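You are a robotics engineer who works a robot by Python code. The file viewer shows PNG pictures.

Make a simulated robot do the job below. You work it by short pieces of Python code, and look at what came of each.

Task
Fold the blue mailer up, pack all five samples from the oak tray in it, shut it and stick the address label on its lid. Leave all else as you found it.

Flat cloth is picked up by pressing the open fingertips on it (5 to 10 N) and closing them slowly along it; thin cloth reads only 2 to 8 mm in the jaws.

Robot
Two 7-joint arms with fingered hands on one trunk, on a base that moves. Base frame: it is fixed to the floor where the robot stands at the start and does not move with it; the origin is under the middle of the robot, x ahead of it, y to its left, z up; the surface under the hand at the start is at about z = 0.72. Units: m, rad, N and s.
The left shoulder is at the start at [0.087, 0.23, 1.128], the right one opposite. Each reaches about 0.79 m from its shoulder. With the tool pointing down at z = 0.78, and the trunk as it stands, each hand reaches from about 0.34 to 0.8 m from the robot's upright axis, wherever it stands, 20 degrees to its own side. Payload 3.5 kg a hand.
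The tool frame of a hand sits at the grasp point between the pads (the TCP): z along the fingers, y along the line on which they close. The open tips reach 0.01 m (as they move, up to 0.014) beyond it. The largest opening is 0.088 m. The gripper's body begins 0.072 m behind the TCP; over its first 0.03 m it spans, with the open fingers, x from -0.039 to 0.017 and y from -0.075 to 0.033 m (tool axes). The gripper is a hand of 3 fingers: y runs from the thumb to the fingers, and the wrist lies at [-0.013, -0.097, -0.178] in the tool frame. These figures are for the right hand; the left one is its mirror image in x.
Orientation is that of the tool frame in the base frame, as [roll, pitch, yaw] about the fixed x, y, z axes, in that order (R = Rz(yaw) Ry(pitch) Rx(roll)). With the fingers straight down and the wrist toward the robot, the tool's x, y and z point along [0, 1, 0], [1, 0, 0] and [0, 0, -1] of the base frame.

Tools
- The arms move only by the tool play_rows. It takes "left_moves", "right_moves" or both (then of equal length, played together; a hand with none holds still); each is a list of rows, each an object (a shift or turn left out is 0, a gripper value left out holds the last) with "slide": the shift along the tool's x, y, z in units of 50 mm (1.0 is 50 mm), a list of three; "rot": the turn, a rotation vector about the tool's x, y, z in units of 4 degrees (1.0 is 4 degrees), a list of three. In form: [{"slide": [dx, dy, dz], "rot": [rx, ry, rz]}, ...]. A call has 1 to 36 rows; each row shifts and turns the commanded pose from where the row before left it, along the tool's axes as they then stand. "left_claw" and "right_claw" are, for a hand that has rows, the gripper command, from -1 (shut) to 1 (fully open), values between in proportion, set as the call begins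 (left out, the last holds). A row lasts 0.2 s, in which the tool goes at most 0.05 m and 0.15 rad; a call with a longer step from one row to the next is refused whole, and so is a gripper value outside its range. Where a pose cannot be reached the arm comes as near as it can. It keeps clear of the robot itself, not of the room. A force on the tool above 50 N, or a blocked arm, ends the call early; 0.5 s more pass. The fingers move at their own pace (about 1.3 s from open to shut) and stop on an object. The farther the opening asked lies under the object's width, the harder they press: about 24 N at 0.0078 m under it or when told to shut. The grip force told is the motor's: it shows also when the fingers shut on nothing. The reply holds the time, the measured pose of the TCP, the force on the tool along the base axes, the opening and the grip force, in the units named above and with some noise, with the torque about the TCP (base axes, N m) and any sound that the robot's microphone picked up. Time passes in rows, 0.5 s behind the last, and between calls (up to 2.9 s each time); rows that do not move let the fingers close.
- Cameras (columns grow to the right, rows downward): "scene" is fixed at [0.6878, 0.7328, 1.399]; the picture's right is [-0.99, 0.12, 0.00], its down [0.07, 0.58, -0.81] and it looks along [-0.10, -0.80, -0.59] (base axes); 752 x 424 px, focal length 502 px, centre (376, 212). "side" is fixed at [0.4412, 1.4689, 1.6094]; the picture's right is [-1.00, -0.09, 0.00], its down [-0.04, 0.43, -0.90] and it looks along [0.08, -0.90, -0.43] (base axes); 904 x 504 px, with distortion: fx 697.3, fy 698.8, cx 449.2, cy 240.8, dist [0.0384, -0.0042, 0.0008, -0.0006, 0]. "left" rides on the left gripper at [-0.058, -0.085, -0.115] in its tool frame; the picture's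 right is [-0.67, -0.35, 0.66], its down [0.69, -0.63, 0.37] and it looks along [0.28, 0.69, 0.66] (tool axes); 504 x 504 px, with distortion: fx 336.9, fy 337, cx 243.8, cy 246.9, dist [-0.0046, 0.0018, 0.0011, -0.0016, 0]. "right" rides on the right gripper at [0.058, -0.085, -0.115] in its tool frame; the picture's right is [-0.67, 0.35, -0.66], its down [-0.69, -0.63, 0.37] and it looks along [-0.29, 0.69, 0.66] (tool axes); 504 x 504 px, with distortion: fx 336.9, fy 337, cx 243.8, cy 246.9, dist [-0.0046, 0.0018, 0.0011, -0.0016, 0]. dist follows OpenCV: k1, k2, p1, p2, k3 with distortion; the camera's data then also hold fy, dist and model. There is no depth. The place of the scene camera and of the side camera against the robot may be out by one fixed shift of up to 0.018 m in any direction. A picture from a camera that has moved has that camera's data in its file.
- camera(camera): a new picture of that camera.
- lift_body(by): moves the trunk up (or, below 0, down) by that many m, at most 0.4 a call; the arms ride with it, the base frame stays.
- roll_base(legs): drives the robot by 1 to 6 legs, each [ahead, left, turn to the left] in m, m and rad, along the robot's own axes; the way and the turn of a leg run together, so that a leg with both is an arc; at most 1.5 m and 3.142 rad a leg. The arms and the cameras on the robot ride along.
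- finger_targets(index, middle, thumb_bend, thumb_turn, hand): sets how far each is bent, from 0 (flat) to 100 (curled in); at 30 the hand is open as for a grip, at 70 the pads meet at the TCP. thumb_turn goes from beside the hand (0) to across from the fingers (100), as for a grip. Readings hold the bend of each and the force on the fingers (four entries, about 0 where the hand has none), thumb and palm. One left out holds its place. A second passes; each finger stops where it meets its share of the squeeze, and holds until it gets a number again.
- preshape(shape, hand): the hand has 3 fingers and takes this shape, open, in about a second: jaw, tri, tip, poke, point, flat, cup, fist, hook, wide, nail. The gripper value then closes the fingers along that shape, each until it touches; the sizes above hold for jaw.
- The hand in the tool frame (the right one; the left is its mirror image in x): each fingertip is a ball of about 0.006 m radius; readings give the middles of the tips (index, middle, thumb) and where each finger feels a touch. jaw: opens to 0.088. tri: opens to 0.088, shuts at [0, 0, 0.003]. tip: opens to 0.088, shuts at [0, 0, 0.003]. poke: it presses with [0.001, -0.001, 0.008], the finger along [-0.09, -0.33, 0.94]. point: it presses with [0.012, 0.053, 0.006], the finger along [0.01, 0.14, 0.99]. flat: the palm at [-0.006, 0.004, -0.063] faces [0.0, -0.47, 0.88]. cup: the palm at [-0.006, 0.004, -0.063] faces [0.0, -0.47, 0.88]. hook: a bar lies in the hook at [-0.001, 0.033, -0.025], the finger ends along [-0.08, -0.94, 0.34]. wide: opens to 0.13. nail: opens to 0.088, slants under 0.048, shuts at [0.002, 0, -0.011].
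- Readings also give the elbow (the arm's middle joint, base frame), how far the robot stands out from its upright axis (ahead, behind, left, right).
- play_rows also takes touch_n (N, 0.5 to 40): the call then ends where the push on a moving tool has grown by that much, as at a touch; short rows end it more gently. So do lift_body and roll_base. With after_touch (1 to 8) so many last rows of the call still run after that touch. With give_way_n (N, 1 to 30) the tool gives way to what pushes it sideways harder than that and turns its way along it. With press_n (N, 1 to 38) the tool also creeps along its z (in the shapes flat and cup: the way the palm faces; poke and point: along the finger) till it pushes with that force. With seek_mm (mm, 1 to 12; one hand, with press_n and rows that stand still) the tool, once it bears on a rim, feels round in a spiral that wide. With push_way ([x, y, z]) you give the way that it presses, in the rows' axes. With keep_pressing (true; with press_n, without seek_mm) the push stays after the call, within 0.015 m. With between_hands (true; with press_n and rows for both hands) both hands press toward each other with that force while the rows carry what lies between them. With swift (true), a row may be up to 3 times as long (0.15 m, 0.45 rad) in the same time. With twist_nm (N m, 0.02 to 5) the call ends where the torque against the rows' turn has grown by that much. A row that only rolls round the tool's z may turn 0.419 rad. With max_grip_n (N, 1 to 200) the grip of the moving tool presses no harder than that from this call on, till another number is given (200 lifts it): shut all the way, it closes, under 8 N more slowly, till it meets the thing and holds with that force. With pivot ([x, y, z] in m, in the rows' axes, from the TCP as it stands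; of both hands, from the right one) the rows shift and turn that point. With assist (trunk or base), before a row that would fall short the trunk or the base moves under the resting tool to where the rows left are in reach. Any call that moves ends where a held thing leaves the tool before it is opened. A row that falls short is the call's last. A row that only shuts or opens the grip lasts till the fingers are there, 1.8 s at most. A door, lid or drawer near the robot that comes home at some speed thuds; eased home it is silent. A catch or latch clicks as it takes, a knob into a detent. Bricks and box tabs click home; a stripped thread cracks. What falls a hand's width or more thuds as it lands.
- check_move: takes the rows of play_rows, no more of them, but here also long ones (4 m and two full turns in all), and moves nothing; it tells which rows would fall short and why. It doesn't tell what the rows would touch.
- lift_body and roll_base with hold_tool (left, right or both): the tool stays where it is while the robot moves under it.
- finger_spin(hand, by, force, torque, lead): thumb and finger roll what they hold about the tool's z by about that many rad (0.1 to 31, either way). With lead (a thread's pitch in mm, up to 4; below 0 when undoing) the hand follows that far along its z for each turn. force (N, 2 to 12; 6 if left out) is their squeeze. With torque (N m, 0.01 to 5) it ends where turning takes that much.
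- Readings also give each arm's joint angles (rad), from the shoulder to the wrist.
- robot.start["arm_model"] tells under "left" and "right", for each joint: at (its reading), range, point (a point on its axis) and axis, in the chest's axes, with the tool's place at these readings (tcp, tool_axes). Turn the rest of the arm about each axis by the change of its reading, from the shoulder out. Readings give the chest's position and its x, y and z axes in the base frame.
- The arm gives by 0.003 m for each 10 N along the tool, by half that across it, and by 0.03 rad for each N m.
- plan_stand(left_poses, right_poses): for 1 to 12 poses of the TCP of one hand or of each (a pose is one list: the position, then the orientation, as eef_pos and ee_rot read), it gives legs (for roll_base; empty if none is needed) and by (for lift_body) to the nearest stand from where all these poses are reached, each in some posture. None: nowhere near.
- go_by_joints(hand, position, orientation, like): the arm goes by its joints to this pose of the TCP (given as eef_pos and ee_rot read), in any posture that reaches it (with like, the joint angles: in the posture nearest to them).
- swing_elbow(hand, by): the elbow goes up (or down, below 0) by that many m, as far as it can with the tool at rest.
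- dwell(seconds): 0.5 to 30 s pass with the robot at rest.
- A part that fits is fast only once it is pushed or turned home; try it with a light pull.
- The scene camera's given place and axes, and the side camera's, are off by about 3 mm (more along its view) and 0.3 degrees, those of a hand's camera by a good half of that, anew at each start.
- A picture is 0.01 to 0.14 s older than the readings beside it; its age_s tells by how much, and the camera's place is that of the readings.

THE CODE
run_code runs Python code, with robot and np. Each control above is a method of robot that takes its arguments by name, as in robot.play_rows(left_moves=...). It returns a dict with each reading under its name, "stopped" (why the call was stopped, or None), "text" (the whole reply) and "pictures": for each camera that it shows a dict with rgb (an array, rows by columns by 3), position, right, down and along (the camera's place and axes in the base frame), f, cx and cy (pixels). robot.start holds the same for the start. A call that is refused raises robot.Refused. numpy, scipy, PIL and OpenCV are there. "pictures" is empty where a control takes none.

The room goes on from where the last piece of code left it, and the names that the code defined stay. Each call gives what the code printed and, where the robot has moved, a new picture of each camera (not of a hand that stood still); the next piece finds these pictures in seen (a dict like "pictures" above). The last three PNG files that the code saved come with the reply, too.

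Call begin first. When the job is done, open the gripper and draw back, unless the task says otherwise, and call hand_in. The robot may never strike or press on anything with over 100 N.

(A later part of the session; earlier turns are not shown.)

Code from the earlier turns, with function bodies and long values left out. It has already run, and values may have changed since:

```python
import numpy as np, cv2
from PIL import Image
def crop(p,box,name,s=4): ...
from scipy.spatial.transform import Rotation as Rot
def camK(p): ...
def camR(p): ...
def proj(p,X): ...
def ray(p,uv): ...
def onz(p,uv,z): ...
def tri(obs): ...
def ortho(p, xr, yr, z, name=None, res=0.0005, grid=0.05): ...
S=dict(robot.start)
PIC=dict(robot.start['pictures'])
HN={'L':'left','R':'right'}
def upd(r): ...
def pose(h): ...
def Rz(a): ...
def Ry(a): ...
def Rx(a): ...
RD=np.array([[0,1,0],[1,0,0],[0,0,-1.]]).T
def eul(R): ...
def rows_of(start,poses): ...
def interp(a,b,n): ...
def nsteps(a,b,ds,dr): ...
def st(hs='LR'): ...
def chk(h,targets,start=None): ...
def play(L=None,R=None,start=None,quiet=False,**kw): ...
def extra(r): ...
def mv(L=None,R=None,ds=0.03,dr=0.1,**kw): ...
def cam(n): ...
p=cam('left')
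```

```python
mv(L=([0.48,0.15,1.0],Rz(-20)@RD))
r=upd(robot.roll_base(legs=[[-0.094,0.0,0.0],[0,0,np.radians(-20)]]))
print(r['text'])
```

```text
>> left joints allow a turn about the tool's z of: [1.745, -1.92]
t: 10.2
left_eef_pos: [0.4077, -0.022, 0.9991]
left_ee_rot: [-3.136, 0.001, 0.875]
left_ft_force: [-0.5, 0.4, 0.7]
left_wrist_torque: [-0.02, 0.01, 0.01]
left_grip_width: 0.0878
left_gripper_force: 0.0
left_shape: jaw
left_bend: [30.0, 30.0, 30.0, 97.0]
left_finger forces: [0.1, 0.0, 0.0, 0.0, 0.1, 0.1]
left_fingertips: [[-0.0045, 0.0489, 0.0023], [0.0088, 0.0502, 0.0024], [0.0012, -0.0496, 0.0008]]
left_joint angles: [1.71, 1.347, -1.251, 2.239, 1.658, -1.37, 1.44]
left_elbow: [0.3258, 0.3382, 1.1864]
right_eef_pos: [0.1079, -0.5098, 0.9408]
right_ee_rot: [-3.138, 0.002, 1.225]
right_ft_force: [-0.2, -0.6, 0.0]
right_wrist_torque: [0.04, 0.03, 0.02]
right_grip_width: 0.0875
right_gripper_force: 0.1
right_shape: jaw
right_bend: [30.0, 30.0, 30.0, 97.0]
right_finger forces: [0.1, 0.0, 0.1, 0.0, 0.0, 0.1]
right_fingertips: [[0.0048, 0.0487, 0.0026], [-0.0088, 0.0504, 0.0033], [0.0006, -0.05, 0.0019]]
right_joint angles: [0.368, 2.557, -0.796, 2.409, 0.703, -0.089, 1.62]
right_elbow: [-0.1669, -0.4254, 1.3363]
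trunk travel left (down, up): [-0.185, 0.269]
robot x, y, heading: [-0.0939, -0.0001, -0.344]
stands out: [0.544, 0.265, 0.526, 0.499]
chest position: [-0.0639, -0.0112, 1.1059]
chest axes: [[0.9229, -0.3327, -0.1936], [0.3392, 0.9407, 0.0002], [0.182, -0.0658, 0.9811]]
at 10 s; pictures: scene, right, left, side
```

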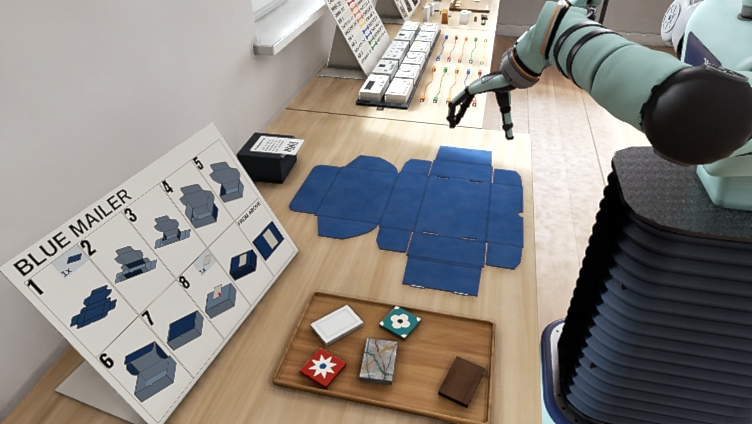

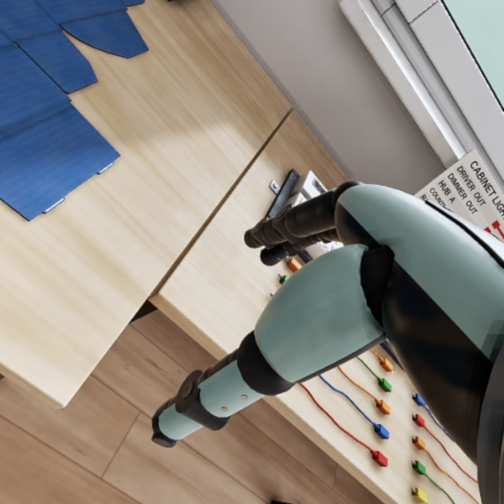

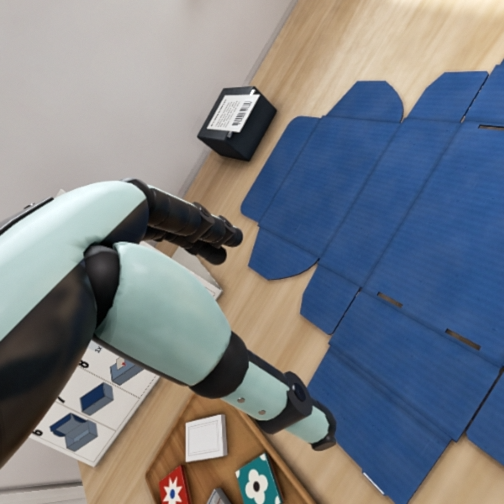

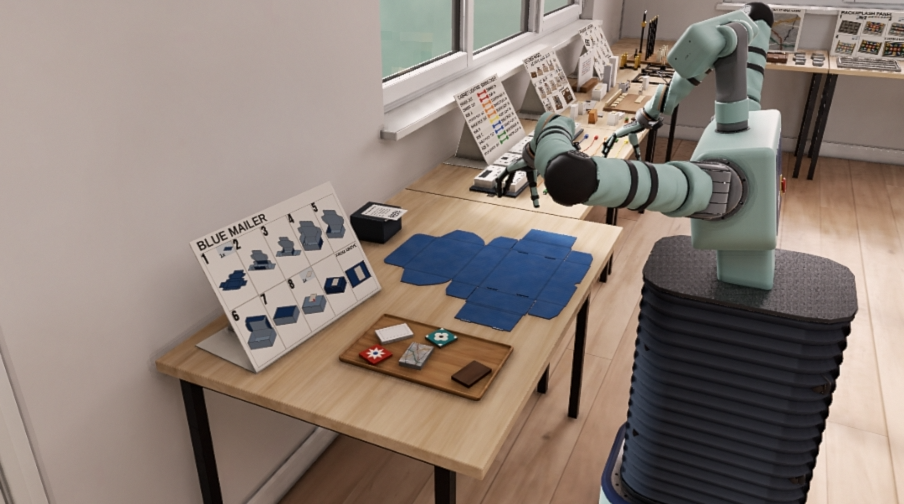

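```python
TW=Rz(-19.7)  # table frame -> base
def cvtpic(p):
    q=dict(p)
    for k in ('position','right','down','along'): q[k]=TW.T@np.array(p[k],float)
    return q
OFF={'scene':np.zeros(3),'side':np.zeros(3)}
def upd(r):
    for k,v in r.items():
        if k=='pictures':
            for n,p in v.items():
                q=cvtpic(p)
                if n in OFF: q['position']=q['position']+OFF[n]
                PIC[n]=q
        else: S[k]=v
    return r
def pose(h):
    n=HN[h]; return TW.T@np.array(S[n+'_eef_pos'],float), TW.T@Rot.from_euler('xyz',S[n+'_ee_rot']).as_matrix()
def force(h): return TW.T@np.array(S[HN[h]+'_ft_force'],float)
def tips(h):
    p,R=pose(h); return p+np.array(S[HN[h]+'_fingertips'])@R.T
def st(hs='LR'):
    for h in hs:
        n=HN[h]; p,R=pose(h)
        print(h,p,'z',np.round(R[:,2],2),'y',np.round(R[:,1],2),'F',np.round(force(h),1),'w',S[n+'_grip_width'],S[n+'_shape'],'ff',S[n+'_finger forces'],'q',np.round(S[n+'_joint angles'],2))
def extra(r):
    keys=tuple(k+':' for k in robot.start.keys())
    for l in r['text'].split('\n'):
        if l.strip() and not l.startswith(keys) and 'joints allow' not in l: print('  >>',l)
P0={k:cvtpic(v) for k,v in robot.start['pictures'].items()}
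st()
mv(L=([0.42,0.09,0.93],Rz(-15)@Ry(25)@RD),R=([0.42,-0.22,0.93],Rz(15)@Ry(25)@RD))
st()
A1=cam('left');A2=cam('right')
ortho(A1,(0.25,0.85),(-0.35,0.27),0.723,'a.png',res=0.0005)
ortho(A2,(0.25,0.85),(-0.35,0.27),0.723,'b.png',res=0.0005);
```

```text
L [0.3913 0.1167 0.9991] z [-0.01  0.   -1.  ] y [ 0.94 -0.34 -0.01] F [-0.6  0.2  0.7] w 0.0878 jaw ff [0.1, 0.0, 0.0, 0.0, 0.1, 0.1] q [ 1.71  1.35 -1.25  2.24  1.66 -1.37  1.44]
R [ 0.2734 -0.4436  0.9408] z [-0. -0. -1.] y [ 1. -0. -0.] F [ 0.  -0.6  0. ] w 0.0875 jaw ff [0.1, 0.0, 0.1, 0.0, 0.0, 0.1] q [ 0.37  2.56 -0.8   2.41  0.7  -0.09  1.62]
L [0.4197 0.0897 0.9306] z [-0.41  0.11 -0.91] y [ 0.88 -0.24 -0.42] F [ 0.1 -0.2 -0.4] w 0.0878 jaw ff [0.0, 0.1, 0.0, 0.0, 0.0, 0.1] q [ 1.75  1.01 -1.41  1.78  2.02 -1.57  1.37]
R [ 0.4199 -0.2195  0.9329] z [-0.41 -0.1  -0.91] y [ 0.88  0.24 -0.42] F [ 0.5 -0.8  0.5] w 0.0877 jaw ff [0.0, 0.0, 0.1, 0.0, 0.0, 0.0] q [ 1.31  1.03 -0.84  1.81  2.02 -2.    1.39]
at 14 s; pictures: scene, right, left, side, a.png, b.png
```

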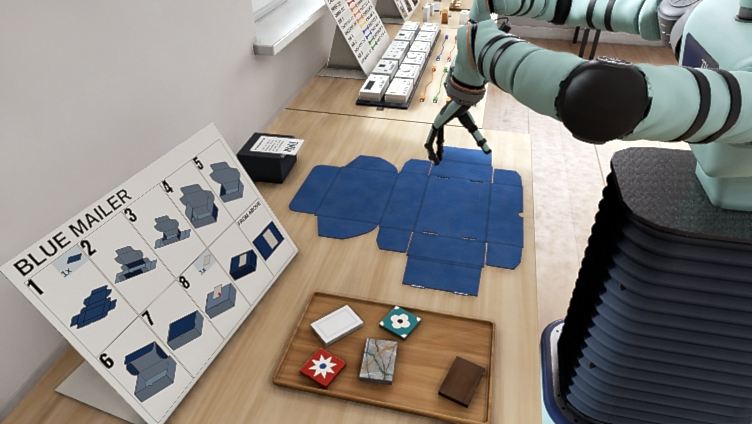

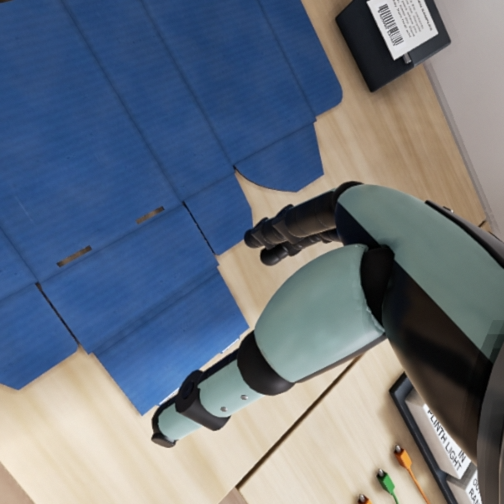

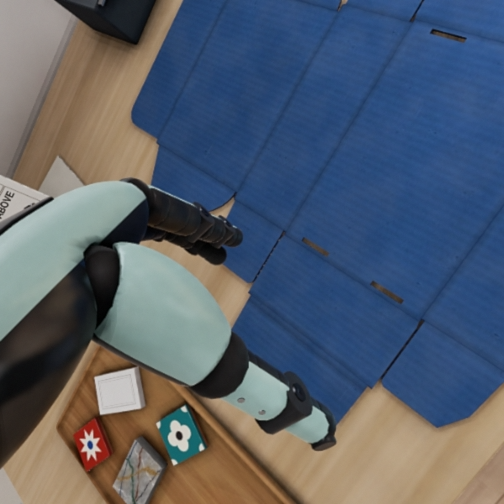

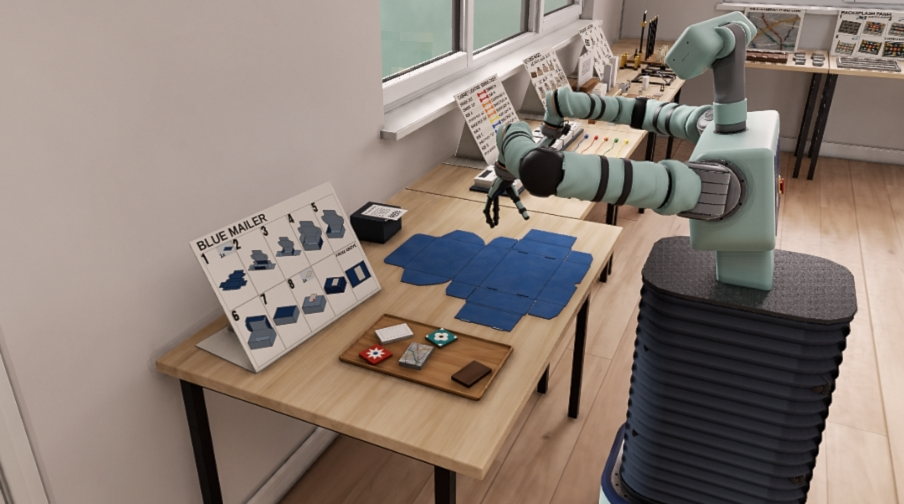

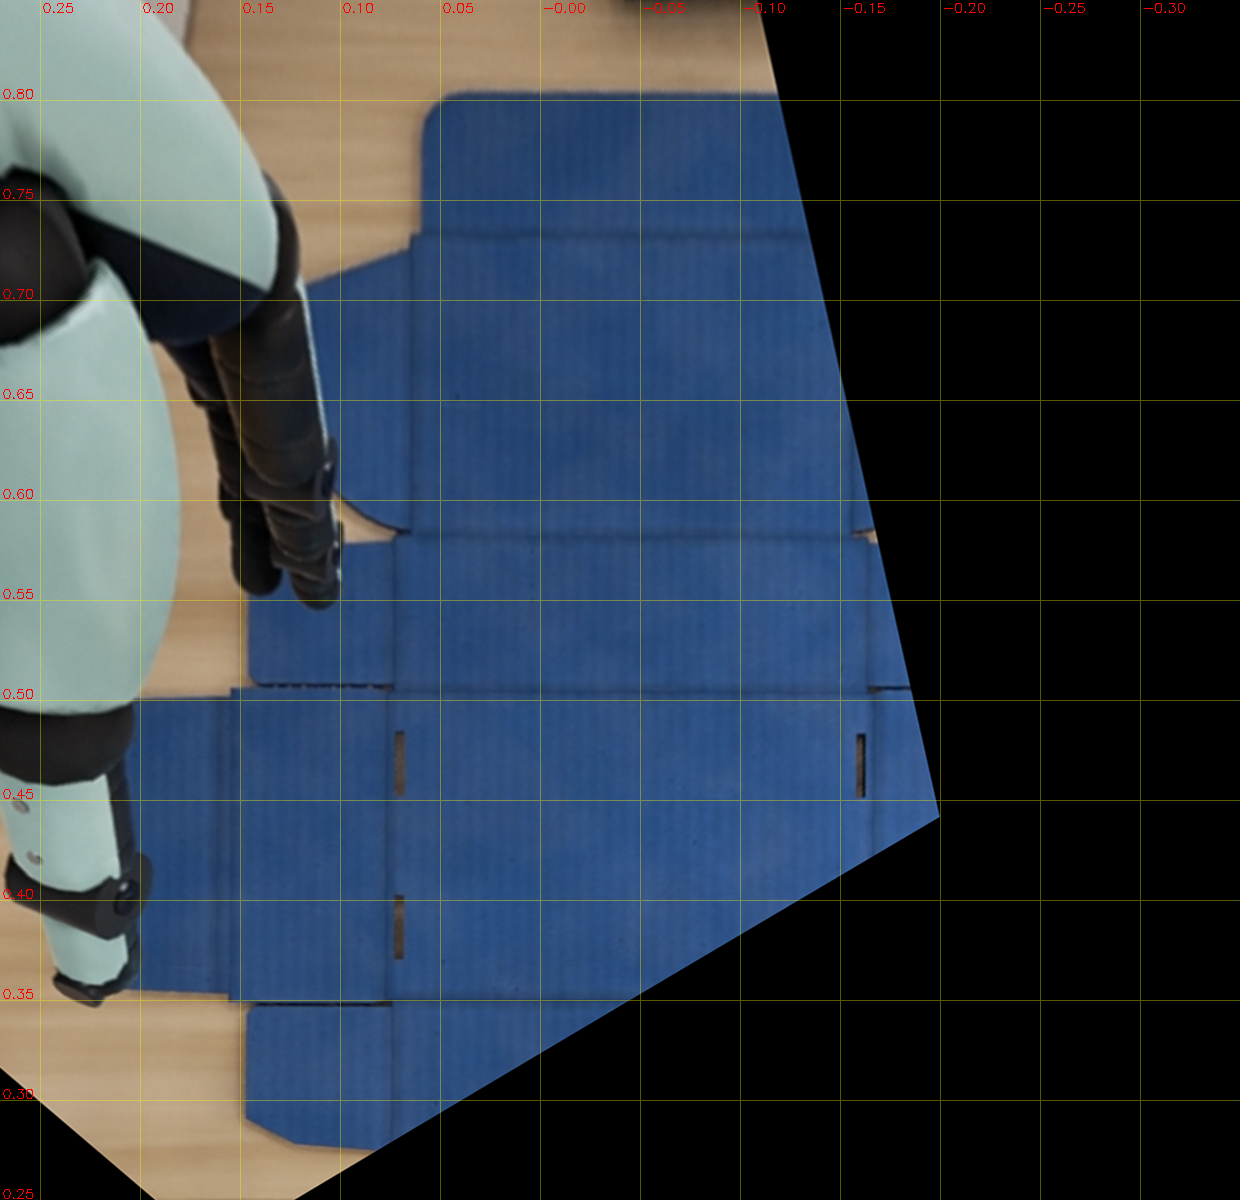

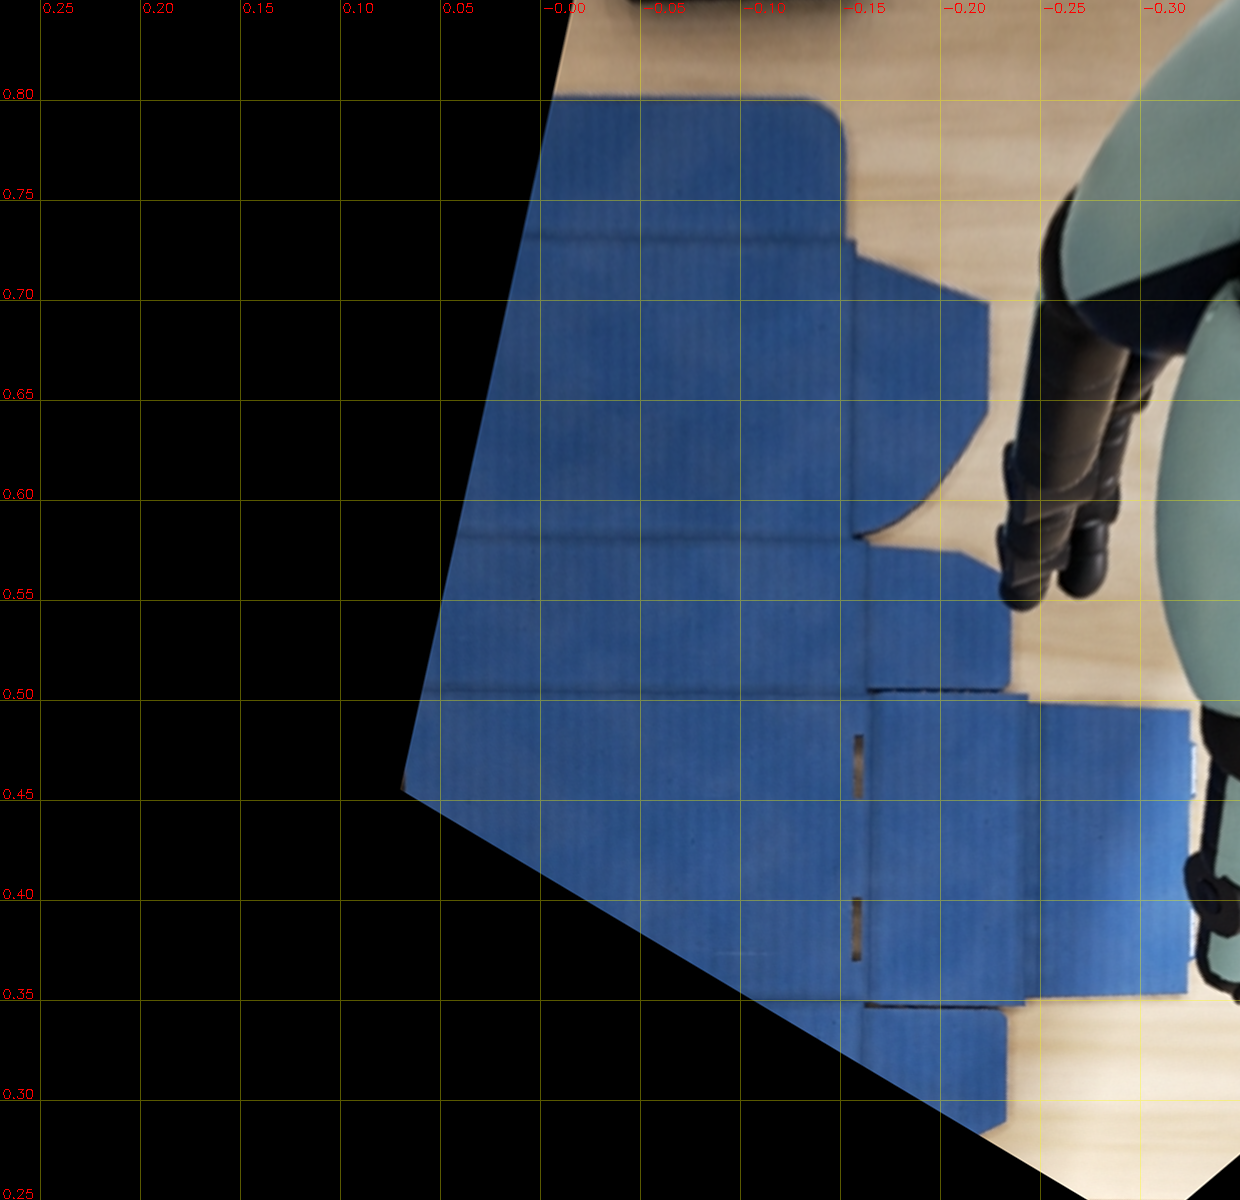

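```python
def shape(h,s):
    r=upd(robot.preshape(shape=s,hand=HN[h])); extra(r); return r
def fing(h,**k):
    r=upd(robot.finger_targets(hand=HN[h],**k)); extra(r); return r
def claw(h,v,n=1,**k):
    r=upd(robot.play_rows(**{HN[h]+'_moves':[{'slide':[0,0,0],'rot':[0,0,0]}]*n,HN[h]+'_claw':v},**k)); extra(r); return r
ims=[]
for s in ['poke','point','flat','hook','nail','tip','fist','wide']:
    shape('R',s); print(s,S['right_bend'],S['right_fingertips'],S['right_grip_width'])
    ims.append(cv2.resize(cam('right')['rgb'],(336,336)))
shape('R','nail')
for v in [0.5,0,-0.3,-0.6,-1]:
    claw('R',v,4); print(v,S['right_bend'],S['right_fingertips'],S['right_grip_width'])
    if v!=0.5: ims.append(cv2.resize(cam('right')['rgb'],(336,336)))
Image.fromarray(np.vstack([np.hstack(ims[i:i+4]) for i in (0,4,8)])).save('a.png')
```

```text
poke [70.0, 89.0, 100.0, 95.0] [[0.0021, 0.003, 0.0043], [-0.0083, -0.0022, -0.0354], [0.0085, 0.0015, -0.0333]] 0.0
point [27.0, 98.0, 96.0, 61.0] [[0.0115, 0.0508, 0.001], [-0.008, -0.0049, -0.0457], [0.015, 0.0277, -0.0234]] 0.0
flat [0.0, 6.0, 34.0, 23.0] [[0.0099, 0.08, -0.0188], [-0.0093, 0.0831, -0.01], [0.0359, 0.0462, -0.0397]] 0.0
hook [57.0, 49.0, 74.0, 12.0] [[0.0071, 0.0287, -0.0128], [-0.0084, 0.0345, -0.0071], [0.0413, 0.0422, -0.0369]] 0.0399
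nail [31.0, 90.0, 33.0, 92.0] [[0.0015, 0.0491, 0.0018], [-0.0067, -0.0024, -0.0347], [0.0053, -0.0464, 0.0032]] 0.0784
tip [30.0, 93.0, 29.0, 98.0] [[0.0015, 0.0491, 0.0018], [-0.0082, -0.0039, -0.0395], [0.0003, -0.0509, 0.0008]] 0.0869
fist [97.0, 96.0, 91.0, 62.0] [[0.005, -0.0049, -0.0445], [-0.0081, -0.006, -0.0433], [0.0174, 0.0184, -0.0166]] 0.0
wide [15.0, 18.0, 0.0, 85.0] [[0.0053, 0.0687, -0.011], [-0.0092, 0.0669, -0.0087], [0.0016, -0.069, -0.01]] 0.1079
  >> left_mean force: [0.34, 0.03, -0.06]
  >> right_mean force: [-0.08, 0.03, 0.05]
0.5 [41.0, 93.0, 38.0, 100.0] [[-0.0001, 0.0389, -0.0002], [-0.0073, -0.0031, -0.0387], [-0.0002, -0.0406, -0.0009]] 0.0659
  >> left_mean force: [0.06, 0.17, -0.24]
  >> right_mean force: [0.12, 0.09, -0.03]
0 [57.0, 93.0, 38.0, 100.0] [[-0.0005, 0.0285, -0.011], [-0.0063, -0.0027, -0.0399], [-0.0001, -0.028, -0.0109]] 0.0431
  >> left_mean force: [0.02, -0.22, 0.12]
  >> right_mean force: [-0.1, -0.12, -0.03]
-0.3 [65.0, 93.0, 47.0, 100.0] [[0.0015, 0.0222, -0.0112], [-0.0063, -0.0027, -0.0399], [0.0013, -0.0224, -0.0115]] 0.0309
  >> left_mean force: [0.14, 0.03, 0.05]
  >> right_mean force: [-0.14, -0.02, 0.17]
-0.6 [72.0, 93.0, 50.0, 100.0] [[0.0024, 0.0149, -0.0101], [-0.0079, -0.0028, -0.0409], [0.002, -0.0149, -0.0114]] 0.0183
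  >> left_mean force: [-0.08, 0.06, 0.12]
  >> right_mean force: [0.07, 0.21, 0.12]
-1 [77.0, 98.0, 55.0, 100.0] [[0.0036, 0.0009, -0.0114], [-0.0078, -0.0033, -0.0458], [0.0009, -0.005, -0.0125]] 0.0001
at 34 s; pictures: scene, right, side, a.png
```

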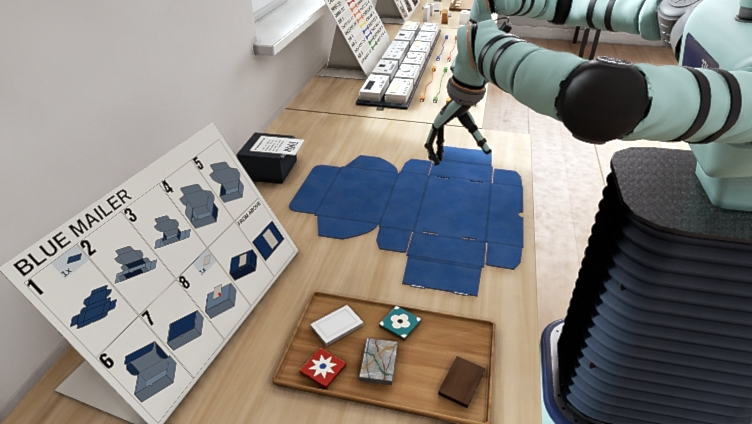

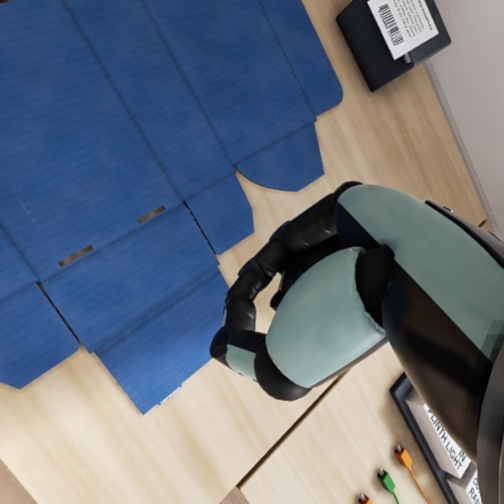

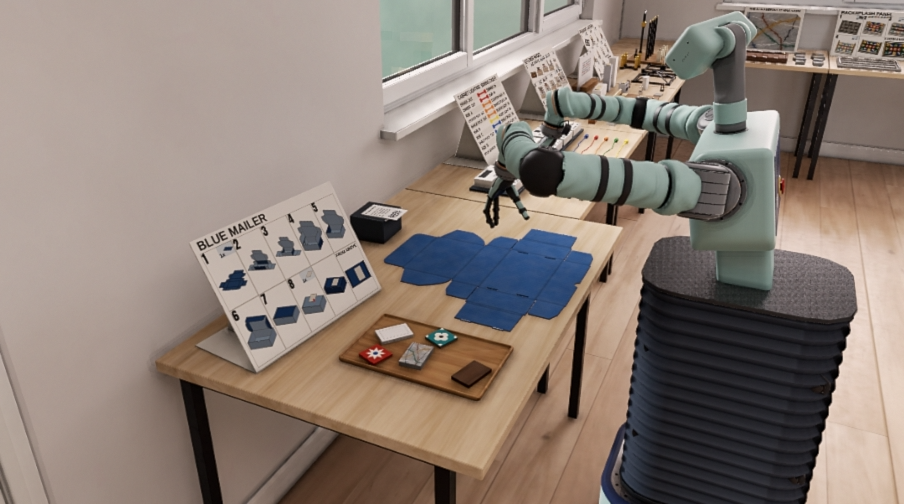

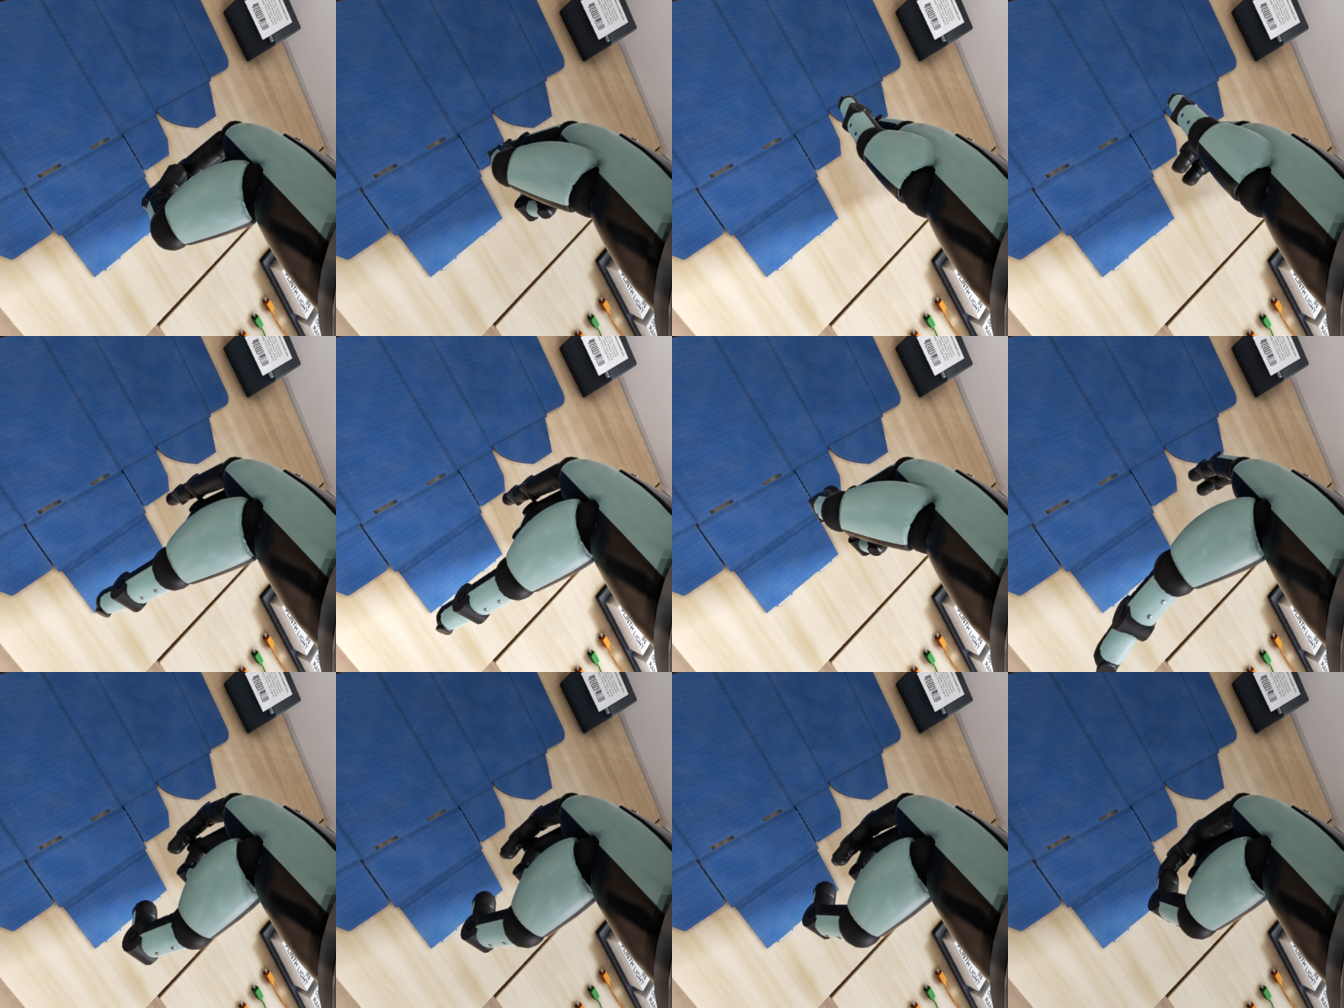

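```python
def extra(r):
    keys=tuple(k+':' for k in robot.start.keys())
    for l in r['text'].split('\n'):
        if l.strip() and not l.startswith(keys) and 'joints allow' not in l and 'mean force' not in l: print('  >>',l)
def touch(h,d,n=1.5,ds=0.002,**kw):
    p,R=pose(h); d=np.array(d,float)
    k=int(np.ceil(np.linalg.norm(d)/ds))
    return play(**{h:interp((p,R),(p+d,R),k)},touch_n=n,**kw)
def meanF(t=0.6):
    r=upd(robot.dwell(seconds=t))
    return r
shape('R','poke')
mv(R=([0.31,-0.30,0.80],Rz(10)@RD))
mv(R=([0.31,-0.30,0.745],Rz(10)@RD))
r=touch('R',[0,0,-0.03]); st('R'); print(tips('R')[0]); print(r['text'])
r=meanF(); print(r.keys()); print(tips('R')[0],force('R'))
mv(R=([0.31,-0.30,0.75],Rz(10)@RD))
mv(R=([0.42,-0.12,0.75],Rz(10)@RD))
mv(R=([0.42,-0.12,0.742],Rz(10)@RD))
r=touch('R',[0,0,-0.03]); st('R'); print(tips('R')[0])
r=meanF(); print(tips('R')[0],force('R'))
```

```text
STOPPED: stopped in row 9 (right hand): the force on the tool changed by as much as was asked; the commanded pose now lies on the row's line, as far along as the tool got
  >> stopped in row 9 (right hand): the force on the tool changed by as much as was asked; the commanded pose now lies on the row's line, as far along as the tool got
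R [ 0.3104 -0.3018  0.7289] z [-0. -0. -1.] y [ 0.98  0.17 -0.  ] F [ 0.3 -0.6 -0.1] w 0.0001 poke ff [0.1, 0.0, 0.0, 0.0, 0.1, 0.1] q [ 0.23  1.18 -0.61  2.25  0.7  -1.16  1.26]
[ 0.3101 -0.2997  0.7253]
t: 41.2
left_eef_pos: [0.4251, -0.0552, 0.9297]
left_ee_rot: [-2.708, 0.0, 0.962]
left_ft_force: [0.0, 0.3, -0.3]
left_wrist_torque: [0.01, -0.02, 0.0]
left_grip_width: 0.0878
left_gripper_force: 0.0
left_shape: jaw
left_bend: [30.0, 30.0, 30.0, 97.0]
left_finger forces: [0.1, 0.0, 0.0, 0.0, 0.0, 0.1]
left_fingertips: [[-0.0045, 0.0489, 0.0023], [0.0088, 0.0502, 0.0024], [0.0012, -0.0496, 0.0008]]
left_joint angles: [1.742, 1.0, -1.412, 1.775, 2.011, -1.571, 1.367]
left_elbow: [0.3648, 0.2452, 1.1634]
right_eef_pos: [0.1905, -0.3888, 0.7289]
right_ee_rot: [-3.139, 0.0, 1.401]
right_ft_force: [0.1, -0.7, -0.1]
right_wrist_torque: [-0.04, 0.01, -0.02]
right_grip_width: 0.0001
right_gripper_force: 0.0
right_shape: poke
right_bend: [71.0, 93.0, 100.0, 100.0]
right_finger forces: [0.1, 0.0, 0.0, 0.0, 0.1, 0.1]
right_fingertips: [[0.0021, 0.0001, 0.0036], [-0.0069, -0.0036, -0.039], [0.0046, -0.0021, -0.0349]]
right_joint angles: [0.234, 1.182, -0.606, 2.253, 0.7, -1.161, 1.264]
right_elbow: [-0.1531, -0.5198, 0.9707]
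right joints allow a turn about the tool's z of: [1.92, -0.698]
trunk travel left (down, up): [-0.185, 0.269]
robot x, y, heading: [-0.0939, -0.0001, -0.344]
stands out: [0.582, 0.265, 0.451, 0.584]
chest position: [-0.0642, -0.0112, 1.1054]
chest axes: [[0.9231, -0.3321, -0.194], [0.3387, 0.9409, 0.0007], [0.1824, -0.0664, 0.981]]
stopped in row 9 (right hand): the force on the tool changed by as much as was asked; the commanded pose now lies on the row's line, as far along as the tool got
dict_keys(['stopped', 'text', 't', 'left_eef_pos', 'left_ee_rot', 'left_ft_force', 'left_mean force', 'left_wrist_torque', 'left_grip_width', 'left_gripper_force', 'left_shape', 'left_bend', 'left_finger forces', 'left_fingertips', 'left_joint angles', 'left_elbow', 'right_eef_pos', 'right_ee_rot', 'right_ft_force', 'right_mean force', 'right_wrist_torque', 'right_grip_width', 'right_gripper_force', 'right_shape', 'right_bend', 'right_finger forces', 'right_fingertips', 'right_touch', 'right_joint angles', 'right_elbow', 'trunk travel left (down, up)', 'robot x, y, heading', 'stands out', 'chest position', 'chest axes', 'pictures'])
[ 0.31   -0.3003  0.7251] [0.0604 0.1279 1.3   ]
STOPPED: stopped in row 7 (right hand): the force on the tool changed by as much as was asked; the commanded pose now lies on the row's line, as far along as the tool got
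  >> stopped in row 7 (right hand): the force on the tool changed by as much as was asked; the commanded pose now lies on the row's line, as far along as the tool got
R [ 0.4205 -0.1192  0.7321] z [-0. -0. -1.] y [ 0.98  0.17 -0.  ] F [ 0.5 -0.   0.6] w 0.0001 poke ff [0.0, 0.0, 0.1, 0.0, 0.0, 0.1] q [ 0.74  0.58 -0.83  1.84  0.75 -1.58  1.38]
[ 0.4202 -0.1171  0.7285]
[ 0.4202 -0.1171  0.7286] [ 0.5312  0.2964 -0.2   ]
at 48 s; pictures: scene, right, side
```

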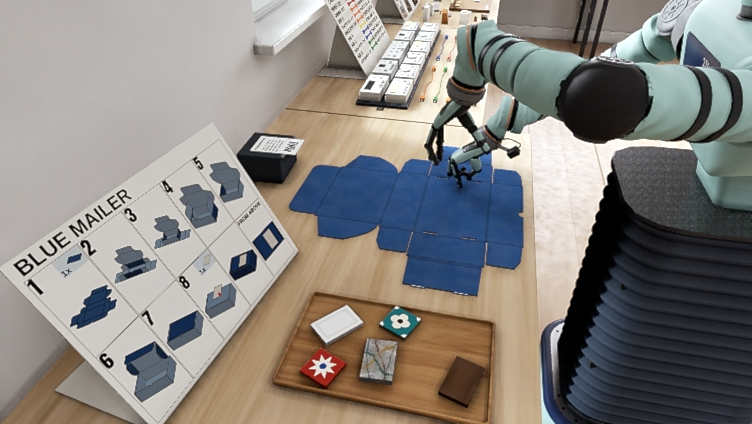

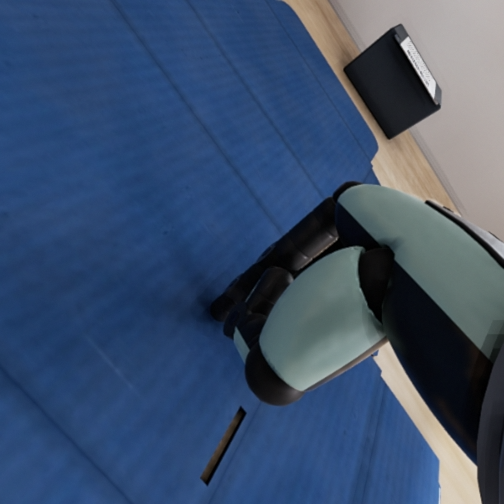

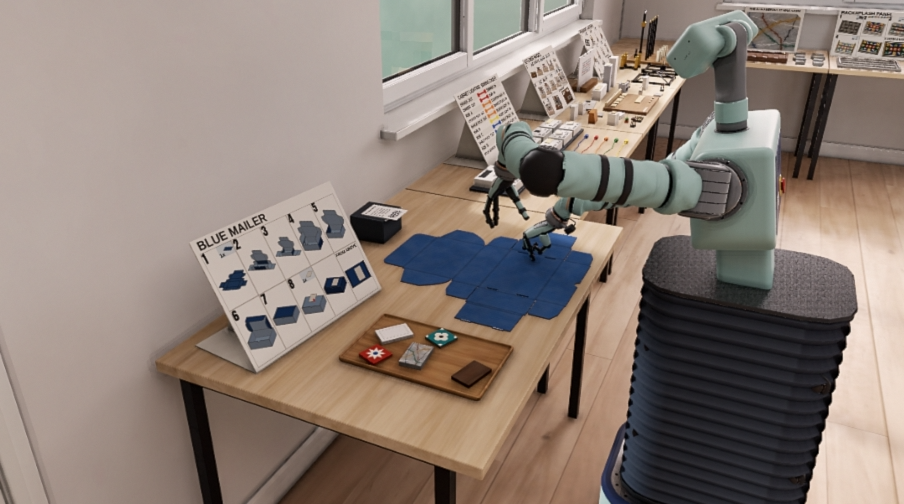

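```python
mv(R=([0.42,-0.2,0.88],Rz(10)@RD))
print(PIC['scene']['position'],PIC['scene']['along'])
tp=PIC['scene']['position']+0.56*PIC['scene']['along']+np.array([0.03,0,-0.06]); print(tp)
Rl=Rx(25)@RD
print(chk('L',[(tp,Rl)]))
```

```text
[0.6878 0.7328 1.399 ] [-0.0973 -0.8025 -0.5887]
[0.6633 0.2834 1.0093]
every row is in reach
left fingertips at the last pose, as now bent (base frame): [[0.763, 0.024, 1.006], [0.769, 0.036, 1.011], [0.671, 0.061, 1.009]]
at 50 s; pictures: scene, right, side
```

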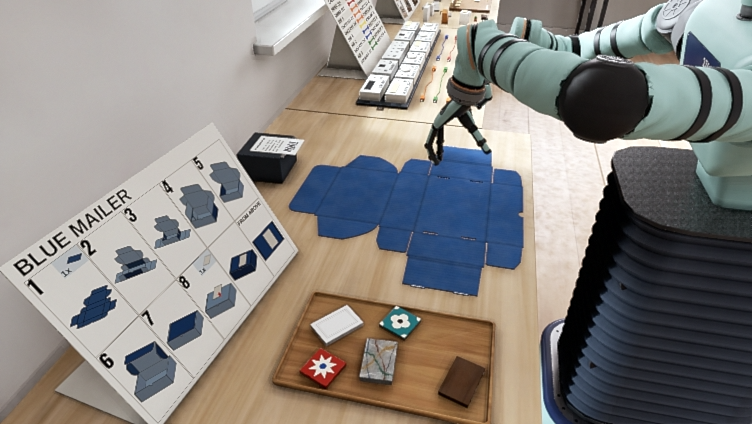

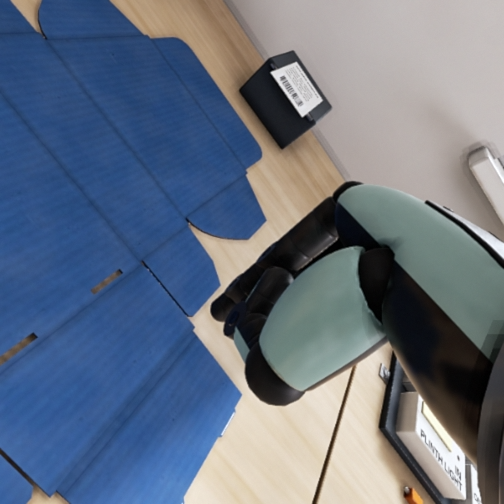

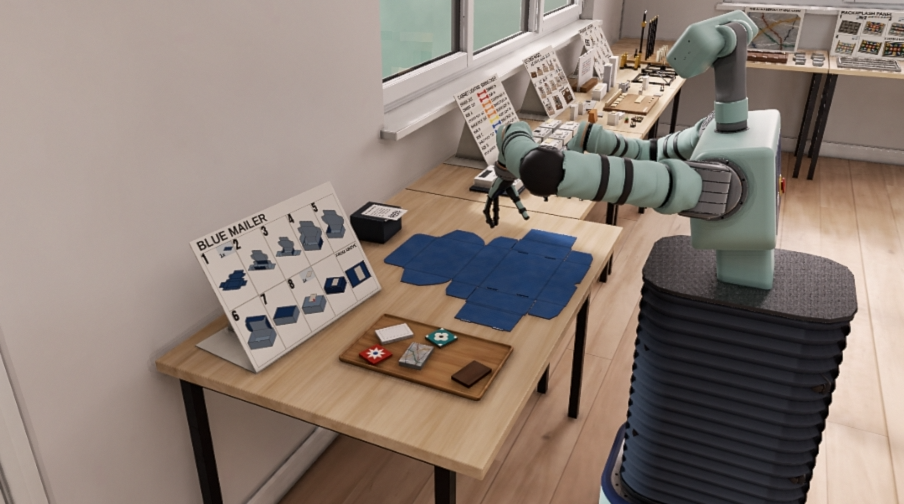

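```python
cam('scene');cam('side')
print(PIC['scene']['position'],PIC['scene']['along'])
tp=np.array([0.52,0.50,1.02])
d=tp+[0,0,0.05]-PIC['scene']['position']; d/=np.linalg.norm(d); print(d)
Rl=Rz(12)@Rx(36)@RD; print(Rl[:,0])
print(chk('L',[(tp,Rl)]))
```

```text
[0.4005 0.9218 1.399 ] [ 0.1789 -0.7883 -0.5887]
[ 0.218  -0.7695 -0.6003]
[-0.1682  0.7913  0.5878]
every row is in reach
left fingertips at the last pose, as now bent (base frame): [[0.704, 0.287, 1.016], [0.707, 0.298, 1.023], [0.606, 0.303, 1.019]]
at 50 s; pictures: scene, side
```

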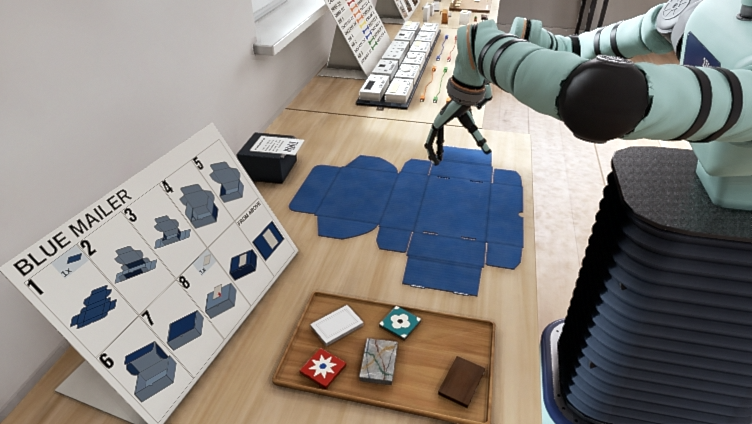

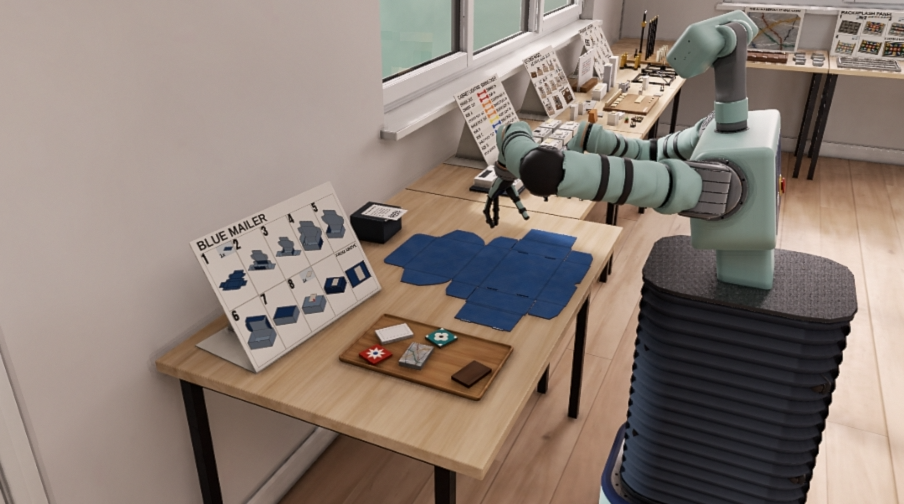

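```python
mv(L=([0.48,0.2,1.02],RD))
mv(L=(tp,Rl)); st('L')
def planeview(p,o,ex,ey,xr,yr,res=0.0005,grid=0.02):
    xs=np.arange(xr[0],xr[1],res); ys=np.arange(yr[0],yr[1],res)
    X,Y=np.meshgrid(xs,ys)
    uv=proj(p,o+X.reshape(-1,1)*ex+Y.reshape(-1,1)*ey).astype(np.float32)
    im=np.ascontiguousarray(cv2.remap(p['rgb'],uv[:,0].reshape(X.shape),uv[:,1].reshape(X.shape),cv2.INTER_CUBIC))
    if grid:
        ov=im.copy()
        for x in np.arange(np.ceil(xr[0]/grid)*grid,xr[1],grid):
            c=int(round((x-xr[0])/res)); cv2.line(ov,(c,0),(c,im.shape[0]),(255,255,0),1)
            for m in (im,ov): cv2.putText(m,'%d'%round(x*1000),(c+1,10),0,0.35,(255,0,0),1)
        for y in np.arange(np.ceil(yr[0]/grid)*grid,yr[1],grid):
            c=int(round((y-yr[0])/res)); cv2.line(ov,(0,c),(im.shape[1],c),(255,255,0),1)
            for m in (im,ov): cv2.putText(m,'%d'%round(y*1000),(1,c-1),0,0.35,(255,0,0),1)
        im=cv2.addWeighted(ov,0.3,im,0.7,0)
    return im
HP={}
ims=[]
for s in ['jaw','poke','point','flat','hook','nail']:
    shape('L',s)
    if s=='nail': claw('L',-0.1,5)
    else: meanF(1.0)
    p=cam('scene'); o,R=pose('L'); HP[s]=(p,o,R,np.array(S['left_fingertips']))
    im=planeview(p,o,R[:,1],R[:,2],(-0.16,0.11),(-0.22,0.03),res=0.0006)
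    for t in S['left_fingertips']:
        cv2.circle(im,(int((t[1]+0.16)/0.0006),int((t[2]+0.22)/0.0006)),10,(255,0,255),1)
    ims.append(im); print(s,S['left_fingertips'],S['left_bend'])
Image.fromarray(np.vstack([np.hstack(ims[:3]),np.hstack(ims[3:])])).save('a.png')
```

```text
L [0.5186 0.4999 1.0209] z [-0.13  0.58 -0.81] y [ 0.98  0.21 -0.  ] F [ 0.3  0.5 -0.5] w 0.0878 jaw ff [0.0, 0.0, 0.1, 0.1, 0.0, 0.0] q [ 1.65  1.48 -1.41  1.45  1.4  -1.51  0.92]
jaw [[-0.0045, 0.0489, 0.0023], [0.0088, 0.0502, 0.0024], [0.0012, -0.0496, 0.0008]] [30.0, 30.0, 30.0, 97.0]
poke [[-0.0029, 0.0016, 0.0029], [0.007, -0.0029, -0.0385], [-0.0051, -0.003, -0.0333]] [71.0, 93.0, 100.0, 100.0]
point [[-0.012, 0.0515, 0.0017], [0.0082, -0.0058, -0.0475], [-0.0147, 0.026, -0.0229]] [28.0, 100.0, 98.0, 87.0]
flat [[-0.0094, 0.0818, -0.0209], [0.0097, 0.0893, -0.0157], [-0.0334, 0.0467, -0.0394]] [0.0, 1.0, 70.0, 0.0]
hook [[-0.0067, 0.0275, -0.0132], [0.0089, 0.0307, -0.0089], [-0.0406, 0.0409, -0.0344]] [59.0, 53.0, 78.0, 14.0]
nail [[-0.0011, 0.0264, -0.01], [0.0084, -0.0027, -0.04], [-0.0012, -0.026, -0.0118]] [60.0, 93.0, 39.0, 100.0]
at 69 s; pictures: scene, left, side, a.png
```

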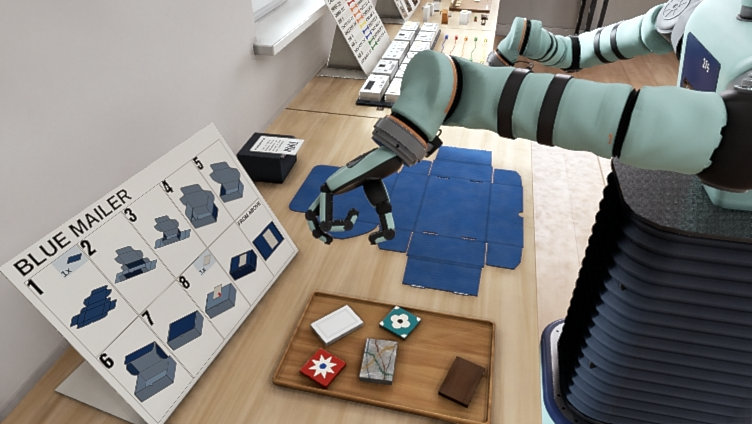

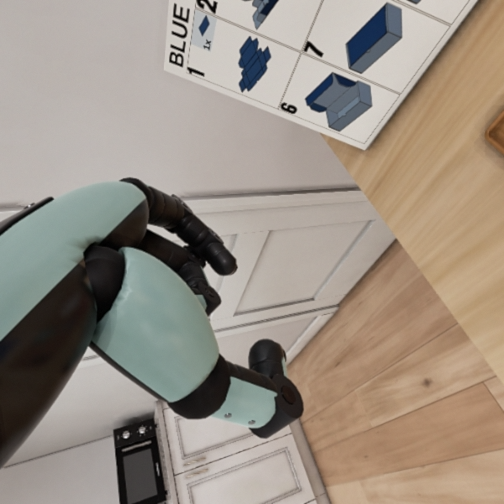

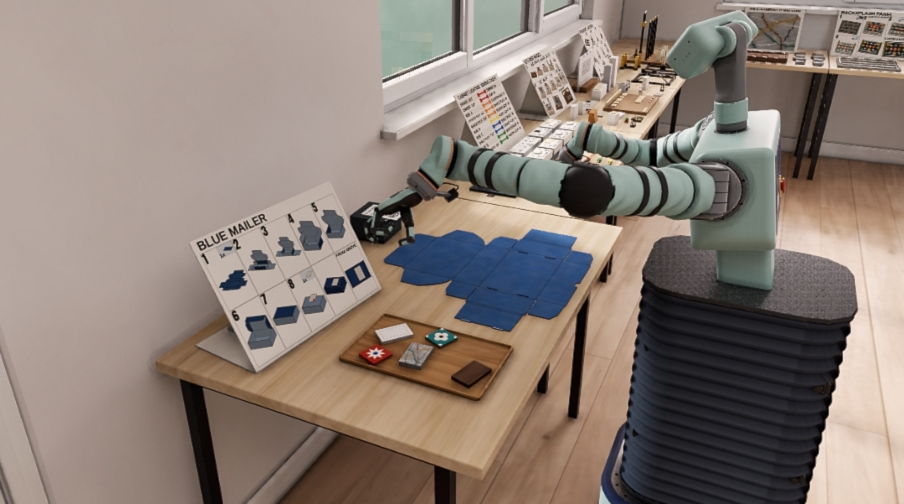

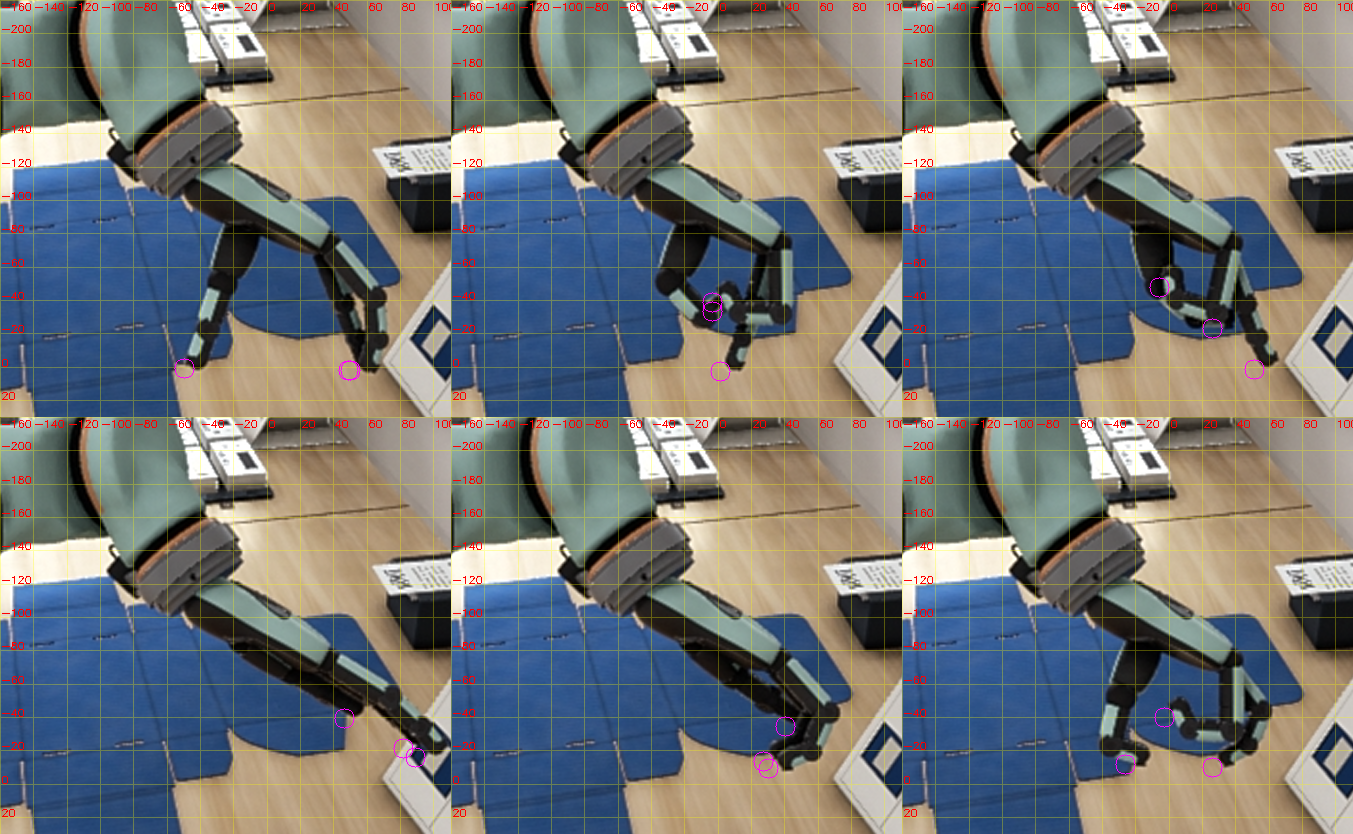

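```python
mv(L=([0.48,0.25,1.0],RD))
a=ortho(P0['scene'],(0.24,0.85),(-0.37,0.27),0.7225,res=0.0005)
Image.fromarray(a).save('a.png')
p,o,R,t=HP['jaw']
uv=proj(p,o+t@R.T); print(uv)
crop(p,(290,170,410,270),'b.png',8)
crop(P0['side'],(370,215,610,345),'c.png',5)
```

```text
[[315.9855 254.8678]
 [313.3026 255.9324]
 [401.1012 254.4712]]
at 71 s; pictures: scene, left, side, a.png, b.png, c.png
```

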